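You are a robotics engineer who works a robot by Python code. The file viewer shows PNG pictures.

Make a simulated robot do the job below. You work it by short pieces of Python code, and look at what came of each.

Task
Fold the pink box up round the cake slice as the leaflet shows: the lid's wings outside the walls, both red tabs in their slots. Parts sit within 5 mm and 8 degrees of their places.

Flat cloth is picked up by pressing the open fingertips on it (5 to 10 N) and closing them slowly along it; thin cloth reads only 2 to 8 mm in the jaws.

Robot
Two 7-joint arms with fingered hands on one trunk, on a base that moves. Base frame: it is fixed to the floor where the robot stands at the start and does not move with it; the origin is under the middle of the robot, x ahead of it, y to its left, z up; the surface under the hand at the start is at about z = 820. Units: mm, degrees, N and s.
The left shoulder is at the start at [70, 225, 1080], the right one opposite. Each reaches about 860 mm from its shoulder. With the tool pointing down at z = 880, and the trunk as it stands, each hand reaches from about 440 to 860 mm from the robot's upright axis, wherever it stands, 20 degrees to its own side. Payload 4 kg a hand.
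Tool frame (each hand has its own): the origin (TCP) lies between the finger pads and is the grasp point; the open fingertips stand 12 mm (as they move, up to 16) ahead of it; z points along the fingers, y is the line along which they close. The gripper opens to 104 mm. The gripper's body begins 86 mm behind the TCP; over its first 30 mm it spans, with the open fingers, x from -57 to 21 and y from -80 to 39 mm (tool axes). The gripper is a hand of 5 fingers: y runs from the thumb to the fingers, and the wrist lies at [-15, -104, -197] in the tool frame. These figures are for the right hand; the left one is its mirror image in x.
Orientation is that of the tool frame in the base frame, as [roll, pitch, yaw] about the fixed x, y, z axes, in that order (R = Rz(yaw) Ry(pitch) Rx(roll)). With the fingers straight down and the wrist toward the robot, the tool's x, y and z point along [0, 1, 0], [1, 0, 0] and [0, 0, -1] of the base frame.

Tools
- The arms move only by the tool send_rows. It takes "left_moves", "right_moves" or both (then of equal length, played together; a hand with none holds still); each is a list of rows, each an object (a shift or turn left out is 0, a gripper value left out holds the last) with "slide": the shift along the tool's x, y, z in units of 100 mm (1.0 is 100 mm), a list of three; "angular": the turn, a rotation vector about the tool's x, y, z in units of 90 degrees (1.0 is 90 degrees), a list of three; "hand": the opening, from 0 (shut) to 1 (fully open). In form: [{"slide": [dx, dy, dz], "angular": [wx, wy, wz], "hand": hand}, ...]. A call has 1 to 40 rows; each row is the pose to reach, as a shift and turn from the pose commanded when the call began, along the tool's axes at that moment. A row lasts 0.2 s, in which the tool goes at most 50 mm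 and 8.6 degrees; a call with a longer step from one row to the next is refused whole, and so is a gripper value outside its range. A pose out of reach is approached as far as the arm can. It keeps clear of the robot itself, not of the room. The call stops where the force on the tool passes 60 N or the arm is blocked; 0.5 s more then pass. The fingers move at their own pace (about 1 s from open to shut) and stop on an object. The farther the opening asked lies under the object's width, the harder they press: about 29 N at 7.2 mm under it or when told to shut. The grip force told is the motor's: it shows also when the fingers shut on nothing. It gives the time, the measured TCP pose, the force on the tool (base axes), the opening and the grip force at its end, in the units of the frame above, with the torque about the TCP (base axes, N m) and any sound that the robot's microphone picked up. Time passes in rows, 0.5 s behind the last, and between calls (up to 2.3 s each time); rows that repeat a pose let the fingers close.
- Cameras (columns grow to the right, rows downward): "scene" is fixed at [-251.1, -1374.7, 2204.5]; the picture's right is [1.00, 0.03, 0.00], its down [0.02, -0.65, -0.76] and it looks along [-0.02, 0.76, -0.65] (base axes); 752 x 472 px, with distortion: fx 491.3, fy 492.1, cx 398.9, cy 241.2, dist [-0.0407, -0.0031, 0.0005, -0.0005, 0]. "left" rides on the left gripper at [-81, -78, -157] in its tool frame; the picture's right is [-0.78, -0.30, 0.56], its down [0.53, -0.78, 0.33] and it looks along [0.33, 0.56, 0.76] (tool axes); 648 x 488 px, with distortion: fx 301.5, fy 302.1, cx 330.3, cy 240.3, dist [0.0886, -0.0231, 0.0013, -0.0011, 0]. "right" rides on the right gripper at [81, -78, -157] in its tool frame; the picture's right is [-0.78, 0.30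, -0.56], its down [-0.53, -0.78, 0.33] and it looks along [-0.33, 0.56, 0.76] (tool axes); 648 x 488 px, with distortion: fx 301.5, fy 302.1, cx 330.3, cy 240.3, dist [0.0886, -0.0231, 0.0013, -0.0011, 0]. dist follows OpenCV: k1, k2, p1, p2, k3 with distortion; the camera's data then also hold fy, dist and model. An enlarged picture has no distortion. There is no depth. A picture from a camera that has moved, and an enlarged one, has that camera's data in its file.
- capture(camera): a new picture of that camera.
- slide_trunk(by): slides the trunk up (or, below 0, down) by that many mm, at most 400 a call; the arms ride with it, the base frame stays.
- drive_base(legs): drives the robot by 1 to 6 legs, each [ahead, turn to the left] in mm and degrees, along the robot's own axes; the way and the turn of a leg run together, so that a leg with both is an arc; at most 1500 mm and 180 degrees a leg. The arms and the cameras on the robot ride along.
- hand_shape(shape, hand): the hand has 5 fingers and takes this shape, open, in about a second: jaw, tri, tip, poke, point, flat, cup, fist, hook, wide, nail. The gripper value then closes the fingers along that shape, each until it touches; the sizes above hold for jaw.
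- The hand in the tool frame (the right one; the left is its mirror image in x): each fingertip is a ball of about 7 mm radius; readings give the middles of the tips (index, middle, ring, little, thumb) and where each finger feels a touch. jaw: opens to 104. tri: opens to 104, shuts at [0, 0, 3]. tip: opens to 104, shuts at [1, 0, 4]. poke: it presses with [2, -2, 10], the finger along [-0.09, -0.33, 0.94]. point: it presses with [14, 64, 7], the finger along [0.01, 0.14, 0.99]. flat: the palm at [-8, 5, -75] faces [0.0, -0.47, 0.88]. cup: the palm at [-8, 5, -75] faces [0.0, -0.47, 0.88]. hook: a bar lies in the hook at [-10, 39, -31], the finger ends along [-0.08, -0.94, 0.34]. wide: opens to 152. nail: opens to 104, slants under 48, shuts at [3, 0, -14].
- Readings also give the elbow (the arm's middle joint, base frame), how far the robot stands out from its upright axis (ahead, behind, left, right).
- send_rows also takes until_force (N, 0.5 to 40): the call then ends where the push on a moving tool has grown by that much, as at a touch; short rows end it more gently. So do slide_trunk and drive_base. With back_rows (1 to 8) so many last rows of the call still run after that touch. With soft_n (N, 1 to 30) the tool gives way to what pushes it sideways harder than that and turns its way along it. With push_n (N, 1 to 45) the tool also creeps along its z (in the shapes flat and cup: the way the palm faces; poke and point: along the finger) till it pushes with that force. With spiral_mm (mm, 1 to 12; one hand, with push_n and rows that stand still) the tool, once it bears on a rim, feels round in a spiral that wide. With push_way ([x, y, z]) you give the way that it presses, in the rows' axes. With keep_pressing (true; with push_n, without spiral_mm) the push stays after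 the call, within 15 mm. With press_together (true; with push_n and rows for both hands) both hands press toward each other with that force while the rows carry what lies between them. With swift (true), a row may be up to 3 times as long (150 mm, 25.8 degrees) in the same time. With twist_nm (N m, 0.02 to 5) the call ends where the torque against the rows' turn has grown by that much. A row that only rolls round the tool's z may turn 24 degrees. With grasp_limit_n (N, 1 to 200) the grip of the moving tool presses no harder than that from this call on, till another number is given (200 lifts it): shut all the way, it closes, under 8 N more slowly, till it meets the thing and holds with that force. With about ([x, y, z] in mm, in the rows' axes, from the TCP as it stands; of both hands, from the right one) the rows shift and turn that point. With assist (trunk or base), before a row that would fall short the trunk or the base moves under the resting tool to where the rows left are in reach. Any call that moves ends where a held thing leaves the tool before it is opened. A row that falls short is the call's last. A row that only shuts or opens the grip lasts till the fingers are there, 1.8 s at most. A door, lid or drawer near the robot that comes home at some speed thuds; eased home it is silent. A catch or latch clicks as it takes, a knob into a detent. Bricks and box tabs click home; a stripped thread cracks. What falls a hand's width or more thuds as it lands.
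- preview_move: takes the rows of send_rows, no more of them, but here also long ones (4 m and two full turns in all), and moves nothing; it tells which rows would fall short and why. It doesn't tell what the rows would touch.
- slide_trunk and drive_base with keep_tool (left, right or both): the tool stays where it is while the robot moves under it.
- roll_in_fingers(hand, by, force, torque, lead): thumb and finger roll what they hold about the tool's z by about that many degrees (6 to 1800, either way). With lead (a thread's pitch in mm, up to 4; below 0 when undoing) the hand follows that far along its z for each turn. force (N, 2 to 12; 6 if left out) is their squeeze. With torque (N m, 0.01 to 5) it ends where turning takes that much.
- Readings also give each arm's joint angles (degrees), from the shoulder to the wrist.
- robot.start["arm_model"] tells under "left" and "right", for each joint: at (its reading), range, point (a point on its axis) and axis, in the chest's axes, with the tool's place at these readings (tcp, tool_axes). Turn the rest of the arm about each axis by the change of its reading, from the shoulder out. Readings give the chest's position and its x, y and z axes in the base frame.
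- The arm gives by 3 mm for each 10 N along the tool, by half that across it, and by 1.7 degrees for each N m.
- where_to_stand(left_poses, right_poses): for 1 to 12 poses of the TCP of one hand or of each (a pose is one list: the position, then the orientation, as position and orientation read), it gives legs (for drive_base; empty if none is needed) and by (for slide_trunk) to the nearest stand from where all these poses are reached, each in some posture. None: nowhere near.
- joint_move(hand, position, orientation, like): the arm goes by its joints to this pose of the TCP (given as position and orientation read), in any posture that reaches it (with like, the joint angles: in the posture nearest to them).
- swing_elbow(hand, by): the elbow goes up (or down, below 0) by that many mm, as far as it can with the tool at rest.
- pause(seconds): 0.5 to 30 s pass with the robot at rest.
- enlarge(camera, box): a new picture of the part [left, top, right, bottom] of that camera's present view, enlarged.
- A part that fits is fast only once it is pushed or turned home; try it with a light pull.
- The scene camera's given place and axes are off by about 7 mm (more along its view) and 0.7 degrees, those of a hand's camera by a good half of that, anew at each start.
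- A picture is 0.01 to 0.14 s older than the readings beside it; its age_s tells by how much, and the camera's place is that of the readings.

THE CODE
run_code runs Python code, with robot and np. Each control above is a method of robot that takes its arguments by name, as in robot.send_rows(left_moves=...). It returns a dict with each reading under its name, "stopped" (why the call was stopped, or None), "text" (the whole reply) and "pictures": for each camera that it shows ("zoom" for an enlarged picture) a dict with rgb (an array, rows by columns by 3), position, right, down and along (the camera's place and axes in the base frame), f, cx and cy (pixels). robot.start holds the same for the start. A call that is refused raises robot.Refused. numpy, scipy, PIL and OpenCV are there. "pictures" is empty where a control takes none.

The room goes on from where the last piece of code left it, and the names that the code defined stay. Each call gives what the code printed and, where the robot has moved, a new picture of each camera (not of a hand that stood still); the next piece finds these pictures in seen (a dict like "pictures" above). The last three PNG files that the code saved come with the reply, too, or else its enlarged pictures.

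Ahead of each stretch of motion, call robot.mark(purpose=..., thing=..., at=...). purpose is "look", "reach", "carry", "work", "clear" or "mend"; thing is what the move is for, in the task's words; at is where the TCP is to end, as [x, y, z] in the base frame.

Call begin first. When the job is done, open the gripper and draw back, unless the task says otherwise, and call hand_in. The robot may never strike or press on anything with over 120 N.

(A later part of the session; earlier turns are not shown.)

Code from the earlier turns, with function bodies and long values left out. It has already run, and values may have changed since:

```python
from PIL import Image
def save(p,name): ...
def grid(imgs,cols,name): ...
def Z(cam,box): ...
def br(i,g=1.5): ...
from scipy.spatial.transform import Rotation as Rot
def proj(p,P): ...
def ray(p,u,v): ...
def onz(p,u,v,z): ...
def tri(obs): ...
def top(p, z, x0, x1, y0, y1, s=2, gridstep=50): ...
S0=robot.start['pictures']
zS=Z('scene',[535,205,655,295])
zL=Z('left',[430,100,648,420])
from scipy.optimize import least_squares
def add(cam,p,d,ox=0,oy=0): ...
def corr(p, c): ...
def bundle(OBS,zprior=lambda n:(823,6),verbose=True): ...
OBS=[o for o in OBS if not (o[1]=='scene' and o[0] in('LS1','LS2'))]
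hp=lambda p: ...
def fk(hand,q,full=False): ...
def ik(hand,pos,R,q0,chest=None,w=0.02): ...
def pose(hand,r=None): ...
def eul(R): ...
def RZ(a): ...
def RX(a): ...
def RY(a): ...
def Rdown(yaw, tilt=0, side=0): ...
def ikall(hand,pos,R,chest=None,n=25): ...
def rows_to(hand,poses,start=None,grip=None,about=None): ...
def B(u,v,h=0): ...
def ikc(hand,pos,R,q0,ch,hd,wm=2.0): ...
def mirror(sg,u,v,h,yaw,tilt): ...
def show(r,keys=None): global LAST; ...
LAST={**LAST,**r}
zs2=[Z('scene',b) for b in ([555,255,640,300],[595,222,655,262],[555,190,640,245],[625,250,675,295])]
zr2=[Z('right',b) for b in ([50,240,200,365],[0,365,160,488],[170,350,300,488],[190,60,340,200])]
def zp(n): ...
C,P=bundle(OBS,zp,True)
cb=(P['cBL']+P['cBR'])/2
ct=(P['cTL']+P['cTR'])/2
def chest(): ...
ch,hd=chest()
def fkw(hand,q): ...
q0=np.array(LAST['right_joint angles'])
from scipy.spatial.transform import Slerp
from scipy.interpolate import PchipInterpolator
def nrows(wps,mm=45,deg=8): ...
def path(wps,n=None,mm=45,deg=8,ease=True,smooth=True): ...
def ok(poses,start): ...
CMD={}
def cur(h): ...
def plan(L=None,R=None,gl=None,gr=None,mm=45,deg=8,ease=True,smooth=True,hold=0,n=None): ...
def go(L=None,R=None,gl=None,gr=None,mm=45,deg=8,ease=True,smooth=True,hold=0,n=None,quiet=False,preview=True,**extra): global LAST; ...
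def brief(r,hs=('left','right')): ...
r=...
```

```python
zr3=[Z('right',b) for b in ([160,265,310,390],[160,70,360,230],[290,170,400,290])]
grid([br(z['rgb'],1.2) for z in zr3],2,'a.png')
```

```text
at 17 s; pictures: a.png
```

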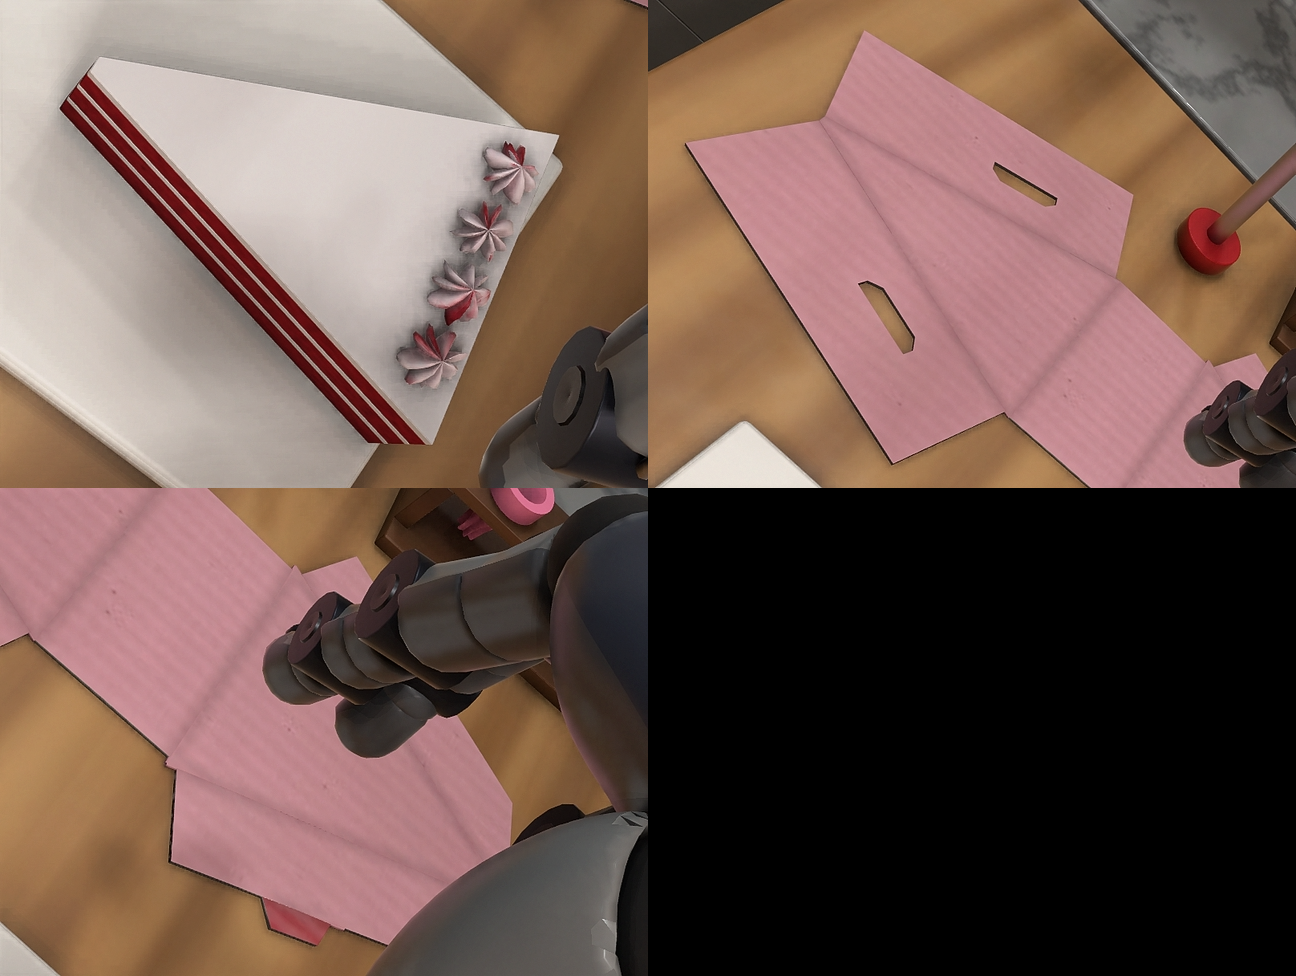

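```python
add('right',zr3[0],dict(cTL=(100,57),cTR=(92,67),cBL=(559,134),cBR=(432,443),dTR=(60,108),dBR=(369,442)))
add('right',zr3[1],dict(LWfo=(864,30),RWfo=(686,143),RWbo=(893,462),RWbh=(1003,412),LWbo=(1133,195),LWbh=(1116,276),LS6=(995,162),LS1=(1057,199)),648)
add('right',zr3[2],dict(LidL=(296,565),LidR=(166,765),RGbo=(171,860),RT2=(271,929),RT3=(317,944),LGbo=(357,556),LGfo=(512,803)),0,488)
def bundle(OBS,zprior,verbose=True):
    names=sorted({o[0] for o in OBS}); cams=['scene','left','right']
    vk=lambda o:(o[1],)+tuple(np.round(o[2]['position'],1))
    views=sorted({vk(o) for o in OBS if o[1]!='scene'}); nv=len(views); b=18+6*nv
    x0=[np.zeros(b)]
    for n in names:
        o=[o for o in OBS if o[0]==n][-1]; x0.append(onz(o[2],o[3],o[4],zprior(n)[0]))
    x0=np.concatenate(x0)
    groups={}
    for i,o in enumerate(OBS): groups.setdefault(id(o[2]),[]).append(i)
    idx=np.array([names.index(o[0]) for o in OBS]); uv=np.array([o[3:5] for o in OBS],float); zp_=np.array([zprior(n) for n in names])
    def f(x):
        Pn=x[b:].reshape(-1,3); r=np.zeros((len(OBS),2))
        for g in groups.values():
            o=OBS[g[0]]; c=x[6*cams.index(o[1]):][:6].copy()
            if o[1]!='scene': c+=x[18+6*views.index(vk(o)):][:6]
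            q=corr(o[2],c); X=Pn[idx[g]]
            r[g]=(proj(q,X)-uv[g])*np.linalg.norm(X-q['position'],axis=1)[:,None]/q['f']/0.4
        return np.r_[r.ravel(),x[:18]/([5,5,9,.45,.45,.45]+[2.5,2.5,4,.3,.3,.3]*2),x[18:b]/([.5,.5,.5,.06,.06,.06]*nv),(Pn[:,2]-zp_[:,0])/zp_[:,1]]
    s=least_squares(f,x0,loss='soft_l1',f_scale=2); x=s.x
    C={c:x[6*i:6*i+6] for i,c in enumerate(cams)}; P={n:x[b+3*i:b+3+3*i] for i,n in enumerate(names)}
    for c in C: print(c,C[c].round(2))
    if verbose:
        print(x[18:b].reshape(-1,6).round(2))
        res=s.fun[:2*len(OBS)].reshape(-1,2)*0.4
        for n in names:
            l=[(o[1][0],round(float(np.linalg.norm(res[i])),1)) for i,o in enumerate(OBS) if o[0]==n]
            if len(l)>1: print(n,P[n].round(1),l)
    return C,P
def zp(n):
    if n[0]=='c': return (868,30)
    if n[0]=='d': return (827,15)
    return (822.5,12)
C,P=bundle(OBS,zp,True)
cb=(P['cBL']+P['cBR'])/2; ct=(P['cTL']+P['cTR'])/2
print('cake',cb,ct,np.linalg.norm((cb-ct)[:2]),'wid',np.linalg.norm(P['cBL']-P['cBR']),'ang',np.degrees(np.arctan2(*(cb-ct)[1::-1])))
BL=dict(LWfo=(-160.6,56.6),LWbo=(-22.8,108.2),LWbh=(-2.4,53.9),LidL=(60.9,57),LGbo=(80.5,86),LGfo=(194.7,43.8),TipL=(201.4,5.5),LT2=(123.2,81.1),LT3=(141.9,73.9),LGch=(204.1,17.2))
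for k in list(BL): BL[{'LidL':'LidR','TipL':'TipR'}.get(k,'R'+k[1:])]=(BL[k][0],-BL[k][1])
def fit2d(A,Bp):
    A=np.array(A); Bp=np.array(Bp); a=A-A.mean(0); b=Bp-Bp.mean(0)
    th=np.arctan2((a[:,0]*b[:,1]-a[:,1]*b[:,0]).sum(),(a*b).sum()); R2=RZ(np.degrees(th))[:2,:2]
    t=Bp.mean(0)-R2@A.mean(0); return t,np.degrees(th),(A@R2.T+t-Bp)
t,a,res=fit2d([BL[k] for k in BL],[P[k][:2] for k in BL]); print(t,a,np.abs(res).max(),np.mean([P[k][2] for k in BL]))
```

```text
scene [-2.06 -2.68 11.5  -0.37 -0.17  0.58]
left [ 0.32 -4.35 -2.2   0.08  0.12 -0.02]
right [-0.23  4.51 -3.56 -0.09  0.11 -0.34]
[[ 0.01 -0.13 -0.03  0.    0.   -0.  ]
 [ 0.09  0.04  0.02  0.01  0.01 -0.01]
 [ 0.04  0.12 -0.5  -0.03 -0.    0.01]
 [-0.14 -0.02  0.4   0.01 -0.   -0.02]]
LGbh [537.3 267.7 821.3] [('s', 0.1), ('l', 0.1)]
LGbo [550.3 298.8 821.4] [('s', 0.0), ('l', 0.2), ('r', 0.2), ('r', 0.2)]
LGch [678.3 240.3 821.3] [('l', 0.2), ('r', 0.1), ('s', 0.1)]
LGfo [666.9 265.9 821.3] [('s', 0.4), ('l', 0.5), ('r', 0.3), ('r', 0.1)]
LS1 [423.9 267.8 820.8] [('l', 0.0), ('r', 0.0)]
LS6 [393.  253.4 821.3] [('s', 0.1), ('l', 0.1), ('r', 0.3)]
LT2 [593.5 297.7 820.1] [('s', 1.0), ('l', 0.2), ('r', 0.6)]
LT3 [612.1 291.9 821.6] [('s', 0.3), ('l', 0.3), ('r', 0.2)]
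LWbh [470.6 260.1 821.5] [('s', 0.0), ('l', 0.3), ('r', 0.3), ('r', 0.4)]
LWbo [446.  312.2 821.1] [('s', 0.3), ('l', 0.1), ('r', 0.2)]
LWfo [313.5 250.6 820.7] [('s', 0.1), ('r', 0.1)]
LidL [532.8 268.5 821. ] [('s', 0.5), ('l', 0.4), ('r', 0.3), ('r', 0.3)]
LidR [542.4 154.9 821.3] [('s', 0.4), ('l', 0.1), ('r', 0.3), ('r', 0.6)]
RGbh [546.3 156.4 821.3] [('s', 0.6), ('l', 0.5)]
RGbo [563.9 127.9 821.6] [('s', 0.1), ('l', 0.2), ('r', 0.5), ('r', 0.2)]
RGch [680.7 206.5 822. ] [('l', 0.5), ('r', 0.3), ('r', 0.5), ('s', 0.2)]
RGfo [673.5 179.2 822. ] [('l', 0.1), ('r', 0.2), ('r', 0.5), ('s', 0.2)]
RS1 [434.1 138.  821.9] [('s', 0.0), ('r', 0.0)]
RS6 [401.4 147.2 821.4] [('s', 0.2), ('r', 0.1)]
RT1 [597.4 143.4 822. ] [('l', 0.1), ('r', 0.1)]
RT2 [606.  136.4 821.5] [('s', 0.3), ('l', 0.4), ('l', 0.1), ('r', 0.2), ('r', 0.6), ('r', 0.6)]
RT3 [623.9 145.  821.5] [('l', 0.4), ('l', 0.1), ('r', 0.2), ('r', 0.5), ('s', 0.0), ('r', 0.1)]
RT4 [624.3 155.7 821.5] [('l', 0.1), ('r', 0.1)]
RWbh [479.1 152.9 821.4] [('s', 0.5), ('r', 0.2), ('r', 0.5)]
RWbo [463.3  97.8 821.5] [('s', 0.1), ('r', 0.1), ('r', 0.2)]
RWfo [323.  137.6 821. ] [('s', 0.1), ('r', 0.1)]
TipL [677.2 228.3 820.2] [('l', 0.1), ('r', 0.5), ('s', 0.4)]
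TipR [677.5 217.7 820.9] [('l', 0.3), ('r', 0.2), ('s', 0.2)]
cBL [566.2  53.6 869.3] [('r', 0.1), ('s', 0.2), ('r', 0.1), ('s', 0.0), ('r', 0.1)]
cBR [583.3 -26.2 870.9] [('r', 0.4), ('s', 0.8), ('r', 0.3)]
cTL [468.5  -8.  869.6] [('r', 0.6), ('s', 0.3), ('r', 0.6), ('s', 0.6), ('r', 0.5)]
cTR [469.4 -11.8 870.2] [('r', 0.4), ('s', 0.3), ('s', 0.6), ('r', 0.7)]
dBR [584.2 -26.4 828.5] [('s', 0.1), ('r', 0.1)]
dTL [468.4  -8.4 828.3] [('r', 0.3), ('s', 0.4)]
dTR [470.  -12.3 828.7] [('s', 0.5), ('r', 0.5)]
cake [574.78650877  13.67174467 870.06370734] [468.98201593  -9.88918679 869.86487494] 108.39607095153663 wid 81.58742552355392 ang 12.553999389094676
[476.89880211 206.88590746] 4.627218470637224 1.570690044189746 821.2451875107502
at 17 s; pictures: none, as the robot has not moved
```

```python
BO=np.array([476.9,206.9,821.5]); BA=4.7
r=robot.hand_shape(shape='nail',hand='left'); LAST={**LAST,**r}; print(r['left_fingertips'])
CMD.clear()
robot.mark(purpose='reach',thing='cake slice',at=[537.7,5.4,857])
Rg=Rdown(102.55)
r=go(L=[([400,400,1010],Rdown(-10))],R=[([537.7,5.4,930],Rg),([537.7,5.4,857],Rg)],gl=[104,42,42],gr=[102,86,86],mm=35)
```

```text
[[-0.5, 58.6, 1.4], [9.3, -3.1, -44.7], [24.8, -7.6, -52.7], [35.6, -8.5, -56.1], [0.4, -60.0, 1.9]]
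time: 21.7 | left_position: [401.1, 399.6, 1009.6] | left_orientation: [-179.9, 0.4, 80.1] | left_wrist_force: [0.1, -0.2, 1.0] | left_torque: [0.05, 0.01, 0.01] | left_grip_width: 42.6 | left_grip_force: 0.1 | left_fingertips: [[-1.1, 28.4, -14.0], [9.2, -4.0, -46.6], [23.3, -6.8, -55.2], [36.4, -8.9, -61.1], [-0.3, -29.3, -15.1]] | left_joint angles: [45.9, 57.2, -37.9, 140.3, 55.1, -91.7, 48.9] | right_position: [537.1, 3.7, 857.2] | right_orientation: [-179.9, 0.1, -167.4] | right_wrist_force: [-0.3, 0.4, 0.5] | right_torque: [-0.01, 0.0, 0.0] | right_grip_width: 88.7 | right_grip_force: 0.1 | right_fingertips: [[7.6, 49.9, 4.3], [-9.3, 50.5, 4.0], [-24.7, -7.0, -55.5], [-36.9, -7.6, -63.1], [0.0, -50.7, 3.3]] | right_joint angles: [61.7, 49.0, -72.1, 82.7, 107.9, -70.3, -73.7] | left joints allow a turn about the tool's z of: [230.0, -100.0] | right joints allow a turn about the tool's z of: [210.0, -120.0]
at 22 s; pictures: scene, right, left
```

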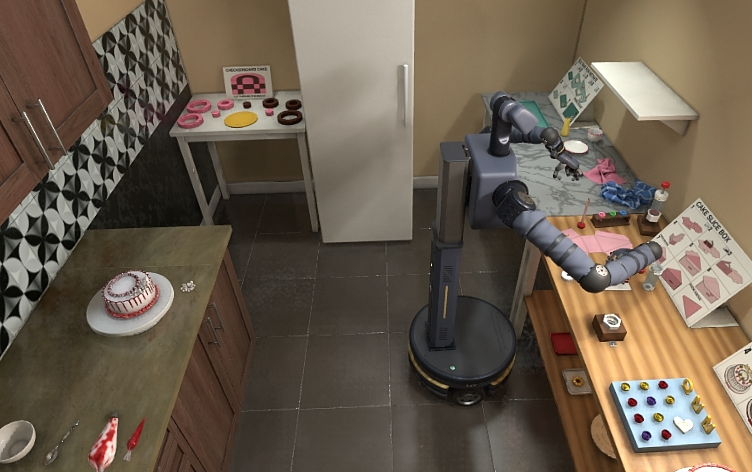

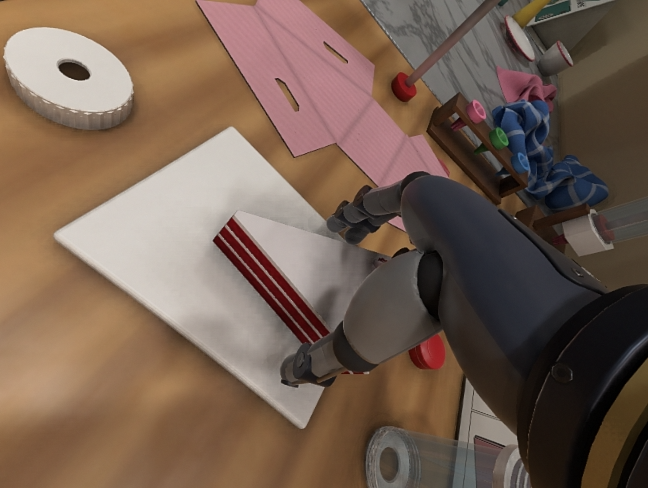

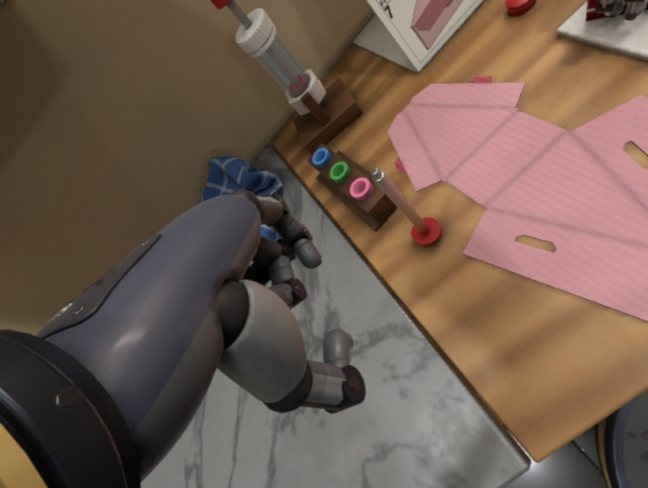

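```python
a=[Z('scene',[545,150,595,185]),Z('left',[230,190,390,420]),Z('left',[560,0,648,60])]
grid([br(z['rgb'],1.5) for z in a],2,'a.png'); zn=a
zl2=[Z('left',b) for b in ([380,65,540,215],[455,85,648,330])]
grid([br(z['rgb'],1.2) for z in zl2],2,'b.png')
```

```text
at 22 s; pictures: a.png, b.png
```

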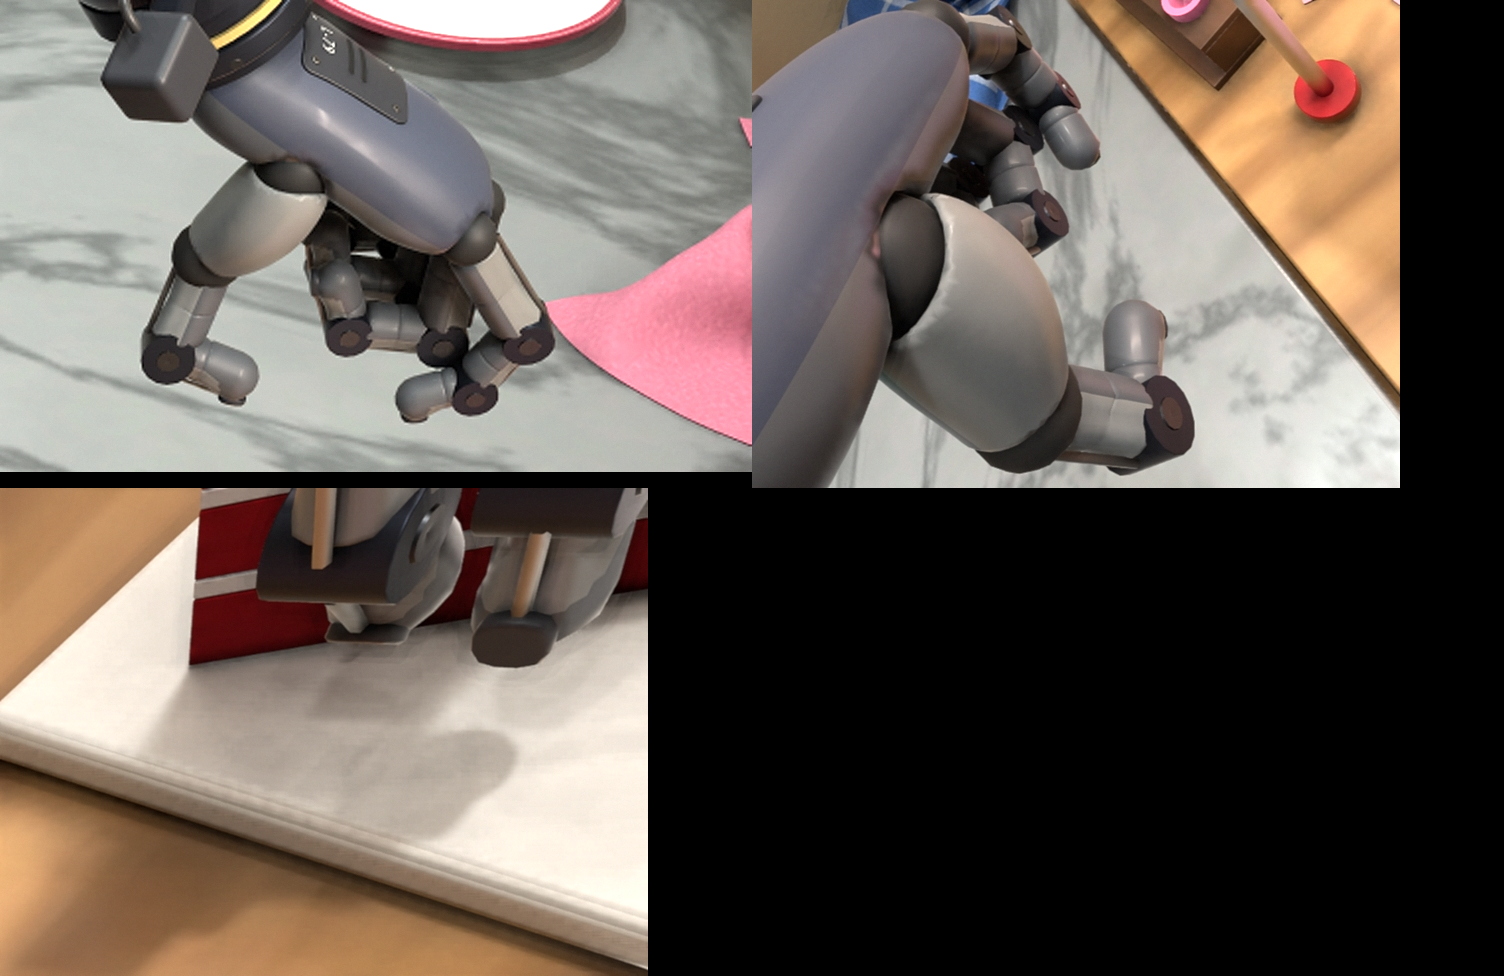

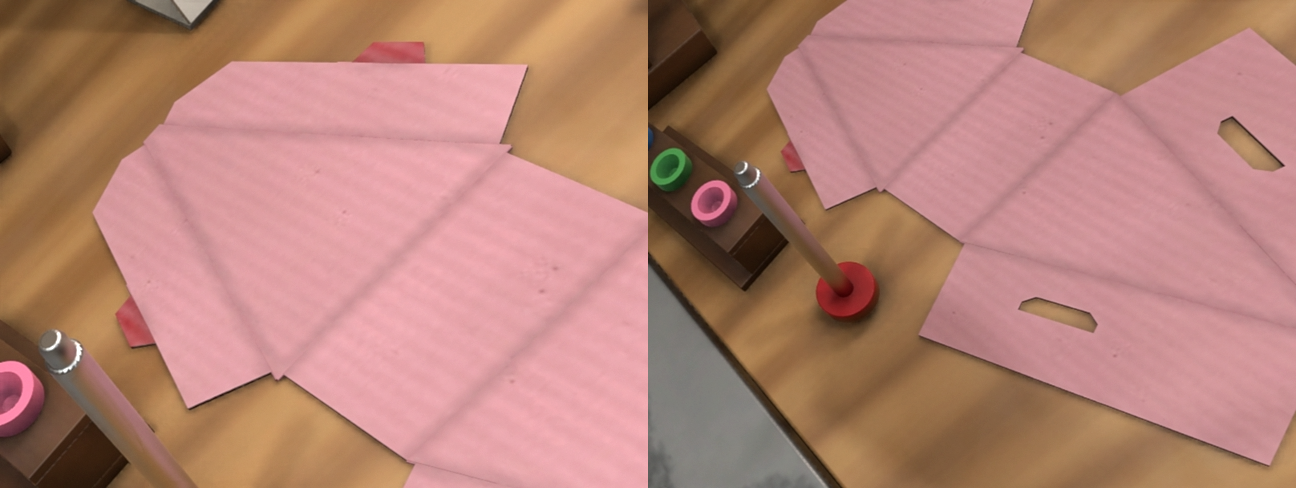

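```python
add('left',zl2[0],dict(RGfo=(232,61),RGch=(175,101),LGch=(121,160),LGfo=(93,212),LT3=(116,314),LT2=(131,346),LGbo=(190,407),LidL=(277,379),LidR=(510,145),RGbo=(528,65),RT2=(424,42),RT3=(375,42)))
add('left',zl2[1],dict(LWbo=(920,334),LWfo=(1270,463),RWbo=(1249,28),LWbh=(964,244),LS1=(1018,309),LS6=(1095,332),RS1=(1232,116),RS6=(1284,165)),648)
C,P=bundle(OBS,zp,False)
t,a,res=fit2d([BL[k] for k in BL],[P[k][:2] for k in BL]); print(t,a,np.abs(res).max(),np.mean([P[k][2] for k in BL]))
pl,Rl=pose('left'); qs=corr(zn[0],C['scene']); ql=corr(zn[1],C['left'])
for nm,s,l in (('thumbIP',(167,361),(1172,412)),('thumbtip',(236,377),(1133,328)),('idxDIP',(475,397),(1068,94)),('idxtip',(420,397),(1076,146)),('idxPIP',(530,347),(1020,38))):
    X,e=tri([(qs,*s),(ql,l[0]-752,l[1])]); print(nm,(Rl.T@(X-pl)).round(1),e)
def onplane(p,u,v,p0,n):
    d=ray(p,u,v); return p['position']+d*((p0-p['position'])@n)/(d@n)
for nm,s,x in (('thumbIP',(167,361),-9),('thumbtip',(236,377),0),('thumbnail',(233,403),0),('thumbMP',(197,258),0),('idxDIP',(475,397),-9),('idxtip',(420,397),-1),('idxnail',(413,421),-1),('idxPIP',(530,347),-9),('idxMCP',(473,240),-1),('midDIP',(349,338),0),('midPIP',(441,348),0)):
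    print(nm,(Rl.T@(onplane(qs,*s,pl+Rl[:,0]*x,Rl[:,0])-pl)).round(1))
robot.mark(purpose='reach',thing='cake slice',at=[537.7,5.4,857])
r=go(R=[cur('right')],gr=0,n=1,grasp_limit_n=8,preview=False)
```

```text
scene [-1.08 -1.43 11.41 -0.41 -0.21  0.44]
left [-1.02 -3.55 -2.75 -0.01  0.26 -0.14]
right [-0.53  4.62 -3.47 -0.06  0.09 -0.46]
[476.31193423 206.47878865] 4.7485829392284185 1.6216331838022597 821.0657357875689
thumbIP [ -9.  -51.5 -19.6] [0.3, 0.3]
thumbtip [ -1.9 -28.4 -12. ] [0.3, 0.3]
idxDIP [ -7.7  43.3 -17. ] [0.4, 0.4]
idxtip [ -2.5  28.3 -12.1] [0.2, 0.2]
idxPIP [ -8.7  55.  -37.2] [1.0, 1.0]
thumbIP [ -9.  -51.8 -19.6]
thumbtip [ -0.  -28.3 -10.7]
thumbnail [ -0.  -27.2  -0.9]
thumbMP [ -0.  -48.9 -52.8]
idxDIP [ -9.   43.2 -18.1]
idxtip [ -1.   28.5 -11. ]
idxnail [-1.  28.3 -1.8]
idxPIP [ -9.   55.3 -38.4]
idxMCP [ -1.   31.5 -69.9]
midDIP [ -0.    2.7 -29.4]
midPIP [ -0.   31.  -29.2]
time: 23.8 | right_position: [538.0, 5.7, 857.7] | right_orientation: [-179.8, 0.0, -167.3] | right_wrist_force: [-0.2, -0.2, -0.1] | right_mean force: [0.11, -0.01, -0.09] | right_torque: [0.03, 0.01, 0.05] | right_grip_width: 61.0 | right_grip_force: 0.0 | right_fingertips: [[9.0, 29.5, 4.4], [-8.6, 29.9, 3.7], [-24.7, -7.0, -55.5], [-36.9, -7.6, -63.1], [0.1, -43.5, 4.2]] | right_joint angles: [61.7, 48.9, -72.1, 82.6, 107.9, -70.4, -73.6] | right joints allow a turn about the tool's z of: [210.0, -120.0]
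at 24 s; pictures: scene, right
```

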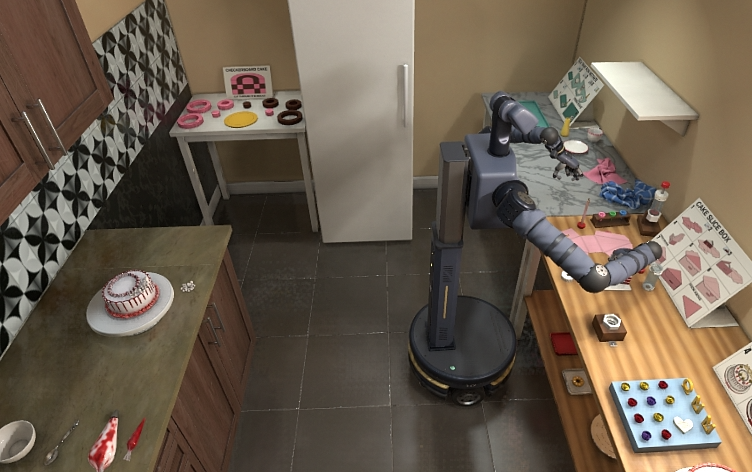

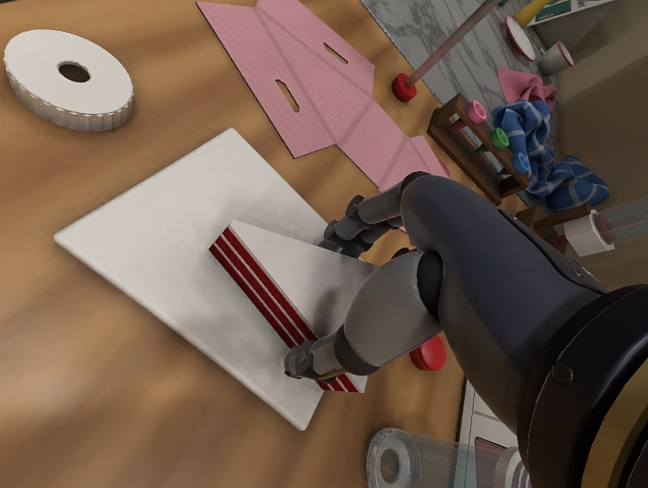

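```python
r=robot.pause(seconds=0.6); LAST={**LAST,**r}; print(r['text'])
z=Z('right',[190,180,400,410]); Image.fromarray(br(z['rgb'],1.5)).save('a.png')
```

```text
time: 24.9
left_position: [401.2, 399.9, 1009.9]
left_orientation: [-180.0, 0.4, 80.1]
left_wrist_force: [0.5, 0.9, -0.3]
left_mean force: [0.02, 0.04, 0.16]
left_torque: [-0.05, -0.01, -0.01]
left_grip_width: 42.6
left_grip_force: 0.0
left_shape: nail
left_fingertips: [[-1.1, 28.4, -14.0], [9.2, -4.0, -46.6], [23.3, -6.8, -55.2], [36.4, -8.9, -61.1], [-0.3, -29.3, -15.1]]
left_joint angles: [45.9, 57.3, -37.8, 140.2, 55.2, -91.6, 48.9]
left_elbow: [168.5, 682.4, 1077.8]
right_position: [538.0, 5.5, 857.5]
right_orientation: [-180.0, -0.1, -167.4]
right_wrist_force: [0.0, -0.3, -0.5]
right_mean force: [0.14, 0.18, 0.32]
right_torque: [-0.01, 0.01, 0.0]
right_grip_width: 57.0
right_grip_force: 7.8
right_shape: tri
right_fingertips: [[8.6, 14.9, 4.1], [-9.1, 25.9, 3.0], [-25.6, -6.8, -57.2], [-35.2, -8.4, -63.9], [0.2, -44.9, 4.2]]
right_touch: [[7.1, 10.2, 3.7], -, -, -, [-1.0, -40.2, 1.9]]
right_joint angles: [61.7, 48.9, -72.1, 82.6, 107.9, -70.4, -73.6]
right_elbow: [316.6, -268.9, 1094.8]
trunk travel left (down, up): [-693.0, 247.0]
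robot x, y, heading: [-2.2, 169.6, 5.8]
stands out: [599.0, 270.0, 570.0, 535.0]
chest position: [-1.8, 167.6, 1198.2]
chest axes: [[0.9954, 0.0956, -0.0002], [-0.0956, 0.9954, 0.0001], [0.0002, -0.0001, 1.0]]
at 25 s; pictures: scene, a.png
```

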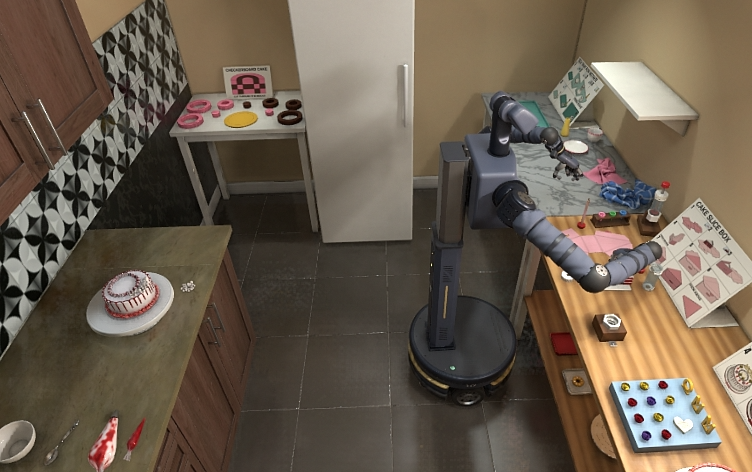

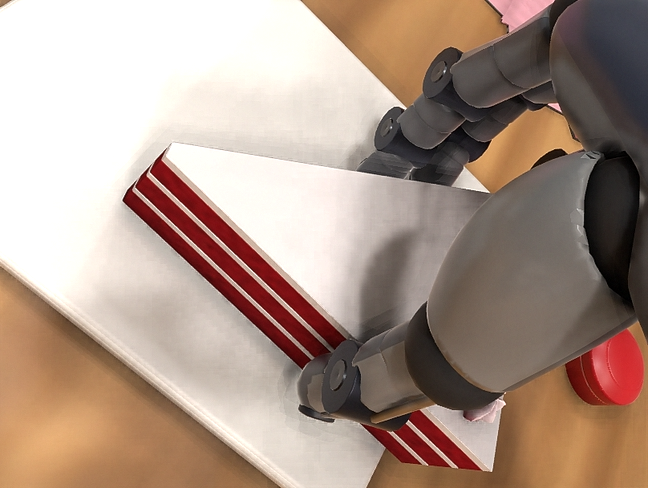

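```python
BO=np.array([476.3,206.5,821.3]); BA=4.75
q=corr(z,C['right'])
tl=onz(q,173,143,869.8); tr_=onz(q,165,153,869.8); brr=onz(q,493,471,870); le=onz(q,488,193,870)
print(tl,tr_,brr,le)
aL=np.degrees(np.arctan2(*(le-tl)[1::-1])); aR=np.degrees(np.arctan2(*(brr-tr_)[1::-1])); print(aL,aR,(aL+aR)/2,np.linalg.norm(brr-tr_))
ca=(aL+aR)/2; ctip=(tl+tr_)/2; cc=ctip+RZ(ca)@[70.4,0,0]; cc[2]=828; print('centroid bottom',cc)
p,R=pose('right'); 
Rt=RZ(BA-ca)@cur('right')[1]; place=B(-45.7,0,0)+RZ(BA-ca)@(p-cc); print(place,eul(Rt))
robot.mark(purpose='carry',thing='cake slice',at=place.round(1).tolist())
p0,R0=cur('right')
r=go(R=[(p0+[0,0,14],R0),(p0+[-12,25,32],R0),(place+[10,-25,36],Rt),(place+[0,0,14],Rt)],mm=22,hold=2)
```

```text
[475.62419896 -27.3833338  869.8       ] [475.9907463  -30.49822952 869.8       ] [592.01162329 -34.65211225 870.        ] [552.50757301  30.7730195  870.        ]
37.10469973406314 -2.0504786741692085 17.527110529946967 116.09538594944162
centroid bottom [542.93912163  -7.73932645 828.        ]
[428.86813352 216.71948707 850.8       ] [180.           0.         179.77288947]
time: 28.7 | right_position: [427.5, 215.3, 865.0] | right_orientation: [179.9, -0.4, 180.0] | right_wrist_force: [-1.3, -0.3, -0.7] | right_mean force: [0.7, 0.09, -0.41] | right_torque: [0.01, 0.0, 0.01] | right_grip_width: 31.0 | right_grip_force: 8.0 | right_fingertips: [[9.8, 7.1, 5.3], [-8.5, 16.0, 3.3], [-25.6, -4.4, -66.2], [-37.7, -5.9, -70.8], [-0.4, -42.5, 2.7]] | right_touch: [[7.7, 2.7, 5.0], [-11.2, 11.0, 3.8], -, -, [-1.5, -36.4, 2.7]] | right_joint angles: [62.7, 33.3, -81.3, 107.4, 75.7, -54.2, -15.0] | right joints allow a turn about the tool's z of: [100.0, -170.0]
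at 29 s; pictures: scene, right
```

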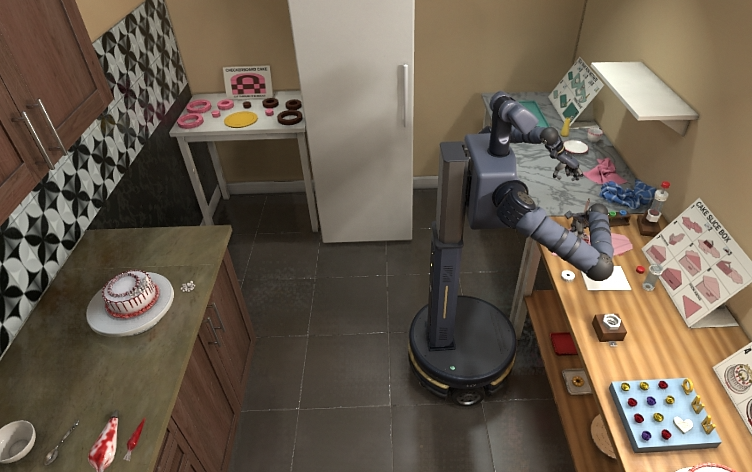

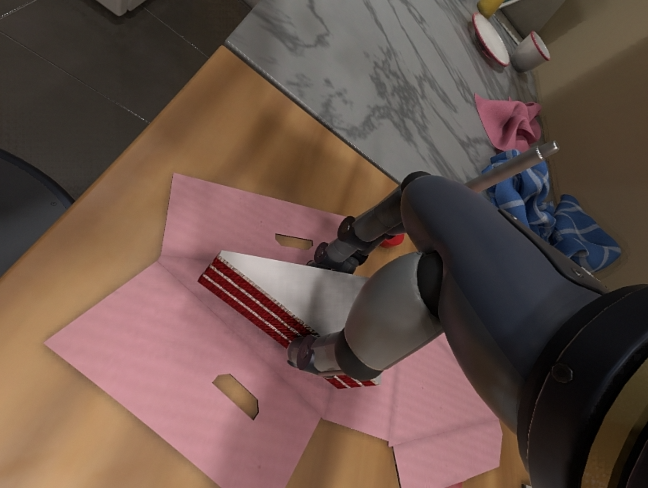

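```python
pL=robot.capture(camera='left')['pictures']['left']
za=[Z('right',[150,230,400,420]),Z('left',[500,60,648,260]),Z('right',[30,160,330,488])]
grid([br(z['rgb'],1.3) for z in za],2,'a.png'); Image.fromarray(pL['rgb']).save('b.png')
```

```text
at 29 s; pictures: a.png, b.png
```

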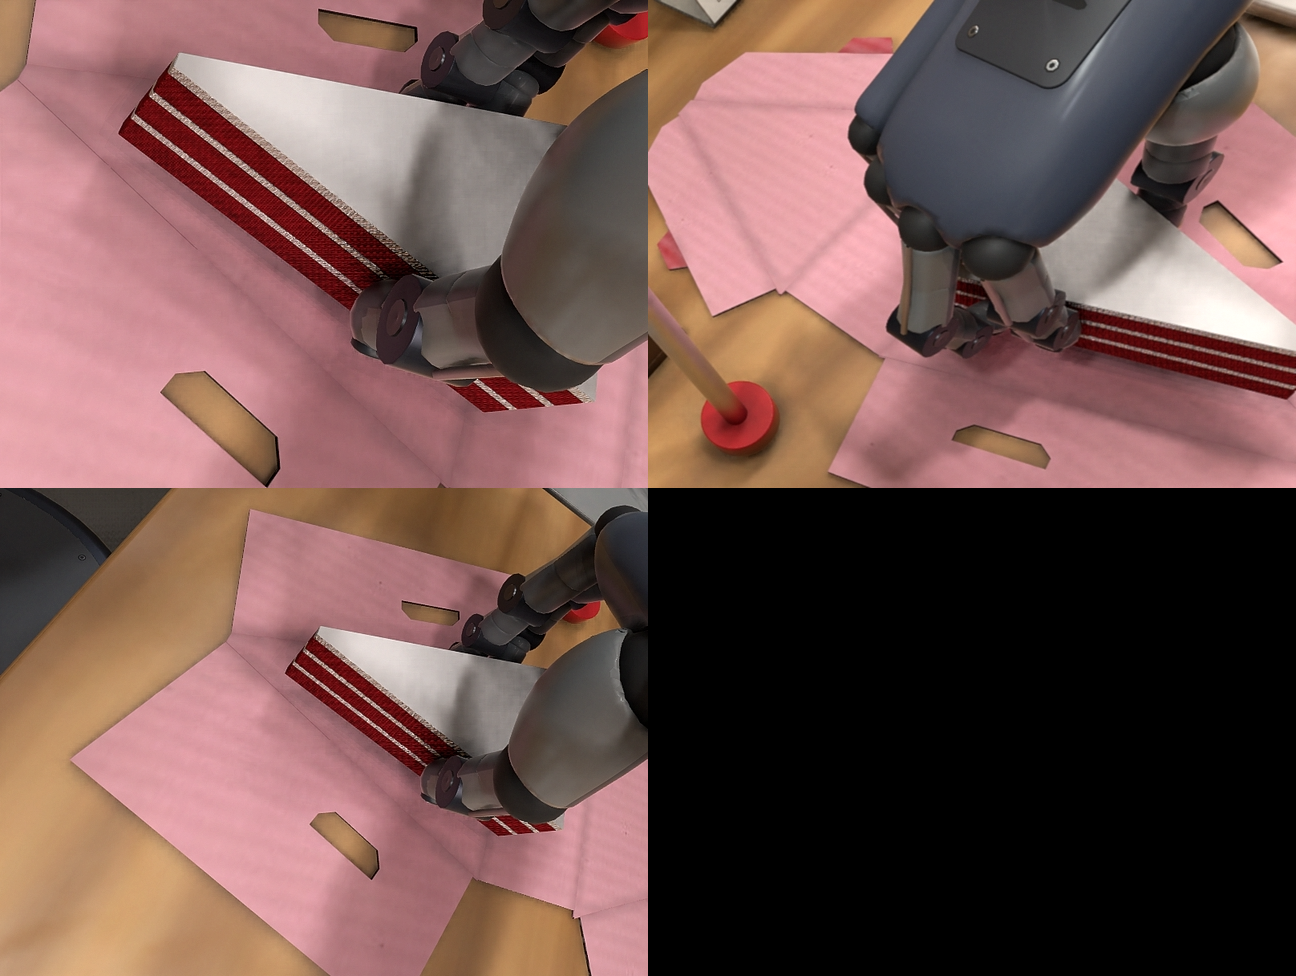

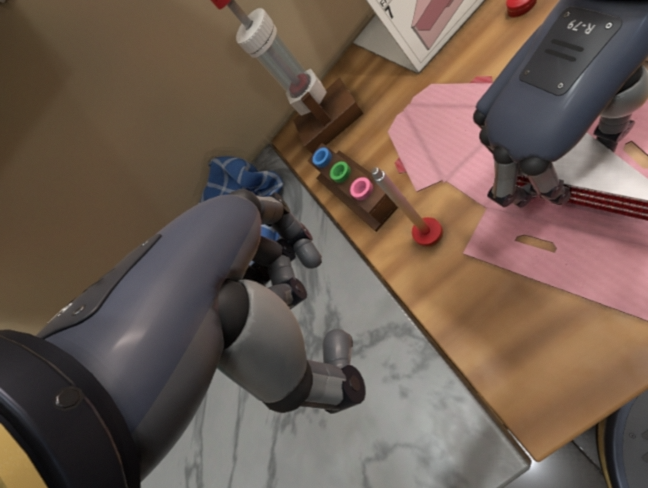

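```python
def fitres(T,pts,lines):
    r=[]
    for q,X,uv in pts:
        W=T(X); r+=list((proj(q,W)[0]-uv)*np.linalg.norm(W-q['position'])/q['f'])
    for q,X1,X2,uv in lines:
        W1,W2=T(X1),T(X2); a,b=proj(q,[W1,W2]); d=(b-a)/np.linalg.norm(b-a); e=np.array(uv)-a
        r.append((d[0]*e[1]-d[1]*e[0])*np.linalg.norm((W1+W2)/2-q['position'])/q['f'])
    return np.array(r)
CK=dict(TL=(-70.4,2,42),TR=(-70.4,-2,42),BL=(38,40.8,42),BR=(38,-40.8,42),tl=(-70.4,2,0),tr=(-70.4,-2,0),bl=(38,40.8,0),br=(38,-40.8,0))
def fitcake(pts,lines,x0):
    mk=lambda x:(lambda X:x[:3]+Rot.from_euler('xyz',x[3:],degrees=True).as_matrix()@np.array(CK[X],float))
    s=least_squares(lambda x:fitres(mk(x),pts,lines),x0); print(s.x.round(1),s.fun.round(1)); return s.x
qa=corr(za[0],C['right']); qb=corr(za[1],C['left'])
x=fitcake([(qa,'TL',(179,53)),(qa,'TR',(173,62)),(qa,'tr',(119,132)),(qa,'BR',(595,402)),(qa,'br',(484,412)),(qb,'tl',(1287-648,399))],
 [(qa,'TL','BL',(560,127)),(qa,'TR','BR',(437,273)),(qa,'tr','br',(350,310)),(qb,'TL','BL',(1080-648,302)),(qb,'TL','BL',(1295-648,349)),(qb,'tl','bl',(1085-648,347)),(qb,'TR','BR',(1112-648,187)),(qb,'TR','BR',(1295-648,318))],np.array([430,203,835,0,0,5.]))
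print('target',B(-45.7,0,0))
p,R=pose('right'); Rc=Rot.from_euler('xyz',x[3:],degrees=True).as_matrix()
for t in LAST['right_fingertips']:
    X=Rc.T@(p+R@np.array(t)-x[:3]); print(X.round(1),'dist to face',round((abs(X[1])-(2+(X[0]+70.4)*38.8/108.4))*0.9415,1))
qc=corr(za[2],C['right'])
for k,uv in dict(LWfo=(250,509),RWfo=(71,760),RWbh=(473,878),RS6=(310,824),RS1=(372,880),LS6=(402,601),LidR=(574,917)).items(): print(k,(RZ(-BA)@(onz(qc,uv[0],uv[1]-488,821.3)-BO)).round(1))
zb=[Z('right',[270,320,340,380]),Z('left',[545,175,600,215]),Z('right',[290,235,370,290]),Z('left',[590,115,640,160])]
grid([br(z['rgb'],1.6) for z in zb],2,'a.png')
```

```text
[431.8 201.5 835.9  -3.4   1.9   9.3] [ 3.2  0.4  3.   2.3  1.   0.8  1.4  4.5 -0.1  3.2 -0.1 -0.7  8.8 -1.6
 -1.3  7.1 -1.7  9.  -5.6 -0.8]
target [430.75695654 202.71566492 821.3       ]
[-11.4  21.5  24.8] dist to face -1.6
[ 8.1 27.1 27.7] dist to face -2.8
[19.8 -0.1 96. ] dist to face -32.2
[ 31.4  -3.8 100.7] dist to face -32.6
[ -9.4 -29.2  24.3] dist to face 5.0
LWfo [-159.9   57.4    0. ]
RWfo [-159.8  -56.5    0. ]
RWbh [ -2.1 -54.    0. ]
RS6 [-80.3 -53.2   0. ]
RS1 [-48.4 -65.3   0. ]
LS6 [-80.   53.9   0. ]
LidR [ 60.9 -57.    0. ]
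at 29 s; pictures: a.png
```

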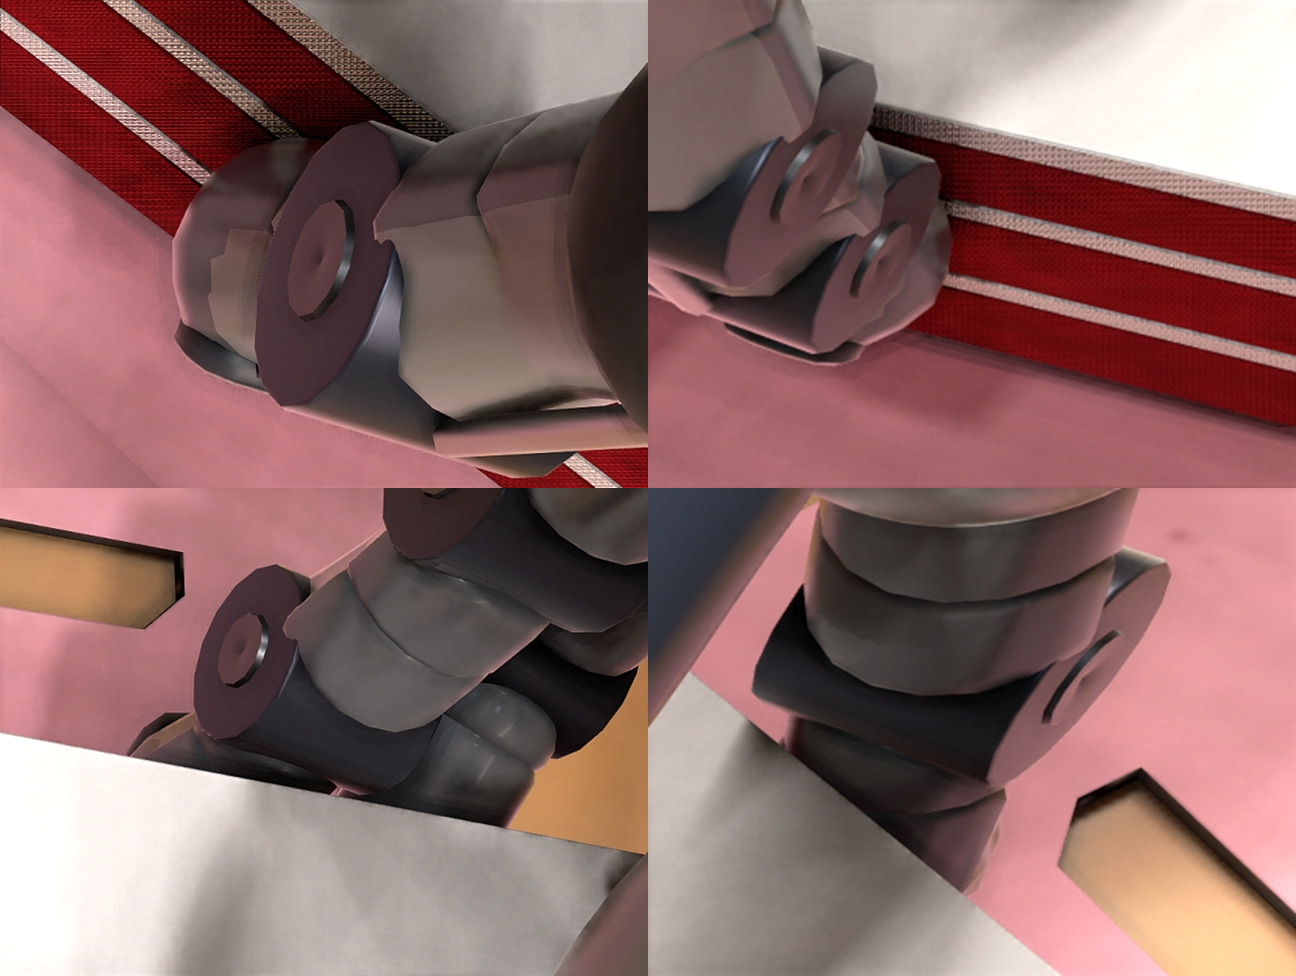

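```python
def inB(X): return (RZ(-BA)@(np.array(X)-BO)).round(1)
for zt in (874,878,882):
    print(zt)
    for nm,q,uv in (('TL',qa,(179,53)),('TR',qa,(173,62)),('BR',qa,(595,402)),('Le',qa,(560,127)),('Le',qa,(400,96)),('Re',qa,(437,273)),('Le b',qb,(1080-648,302)),('Le b',qb,(1295-648,349)),('Re b',qb,(1112-648,187)),('Re b',qb,(1295-648,318))):
        print('  ',nm,inB(onz(q,*uv,zt)))
print(tri([(qa,119,132),(qb,1287-648,399)]))
for nm,q,uv in (('tr',qa,(119,132)),('br',qa,(484,412)),('re',qa,(350,310)),('tl',qb,(1287-648,399)),('le',qb,(1085-648,347))): print(nm,inB(onz(q,*uv,835.5)))
zc=[Z('left',[520,150,648,240]),Z('scene',[560,215,640,270]),Z('right',[180,235,260,300]),Z('right',[320,350,400,410])]
grid([br(z['rgb'],1.4) for z in zc],2,'a.png')
```

```text
874
   TL [-116.    -0.7   52.7]
   TR [-116.2   -2.9   52.7]
   BR [ -0.4 -32.   52.7]
   Le [-24.4  27.2  52.7]
   Le [-69.1  13.5  52.7]
   Re [-48.6 -19.6  52.7]
   Le b [-58.7  14.1  52.7]
   Le b [-111.1   -2.8   52.7]
   Re b [-36.8 -25.5  52.7]
   Re b [-104.9  -11.    52.7]
878
   TL [-116.4   -2.4   56.7]
   TR [-116.7   -4.5   56.7]
   BR [ -3.9 -32.9  56.7]
   Le [-27.3  24.7  56.7]
   Le [-70.8  11.5  56.7]
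   Re [-50.8 -20.8  56.7]
   Le b [-60.   15.8  56.7]
   Le b [-111.7   -0.9   56.7]
   Re b [-38.4 -23.3  56.7]
   Re b [-105.5   -8.9   56.7]
882
   TL [-116.9   -4.1   60.7]
   TR [-117.1   -6.2   60.7]
   BR [ -7.4 -33.8  60.7]
   Le [-30.2  22.2  60.7]
   Le [-72.5   9.4  60.7]
   Re [-53.1 -22.   60.7]
   Le b [-61.3  17.4  60.7]
   Le b [-112.2    1.    60.7]
   Re b [-40.  -21.1  60.7]
   Re b [-106.2   -6.9   60.7]
(array([362.18698461, 190.19848611, 832.84356022]), [0.2, 0.2])
tr [-115.6   -7.6   14.2]
br [ -3.1 -36.1  14.2]
re [-48.1 -24.9  14.2]
tl [-115.1   -5.7   14.2]
le [-60.1  11.6  14.2]
at 29 s; pictures: a.png
```

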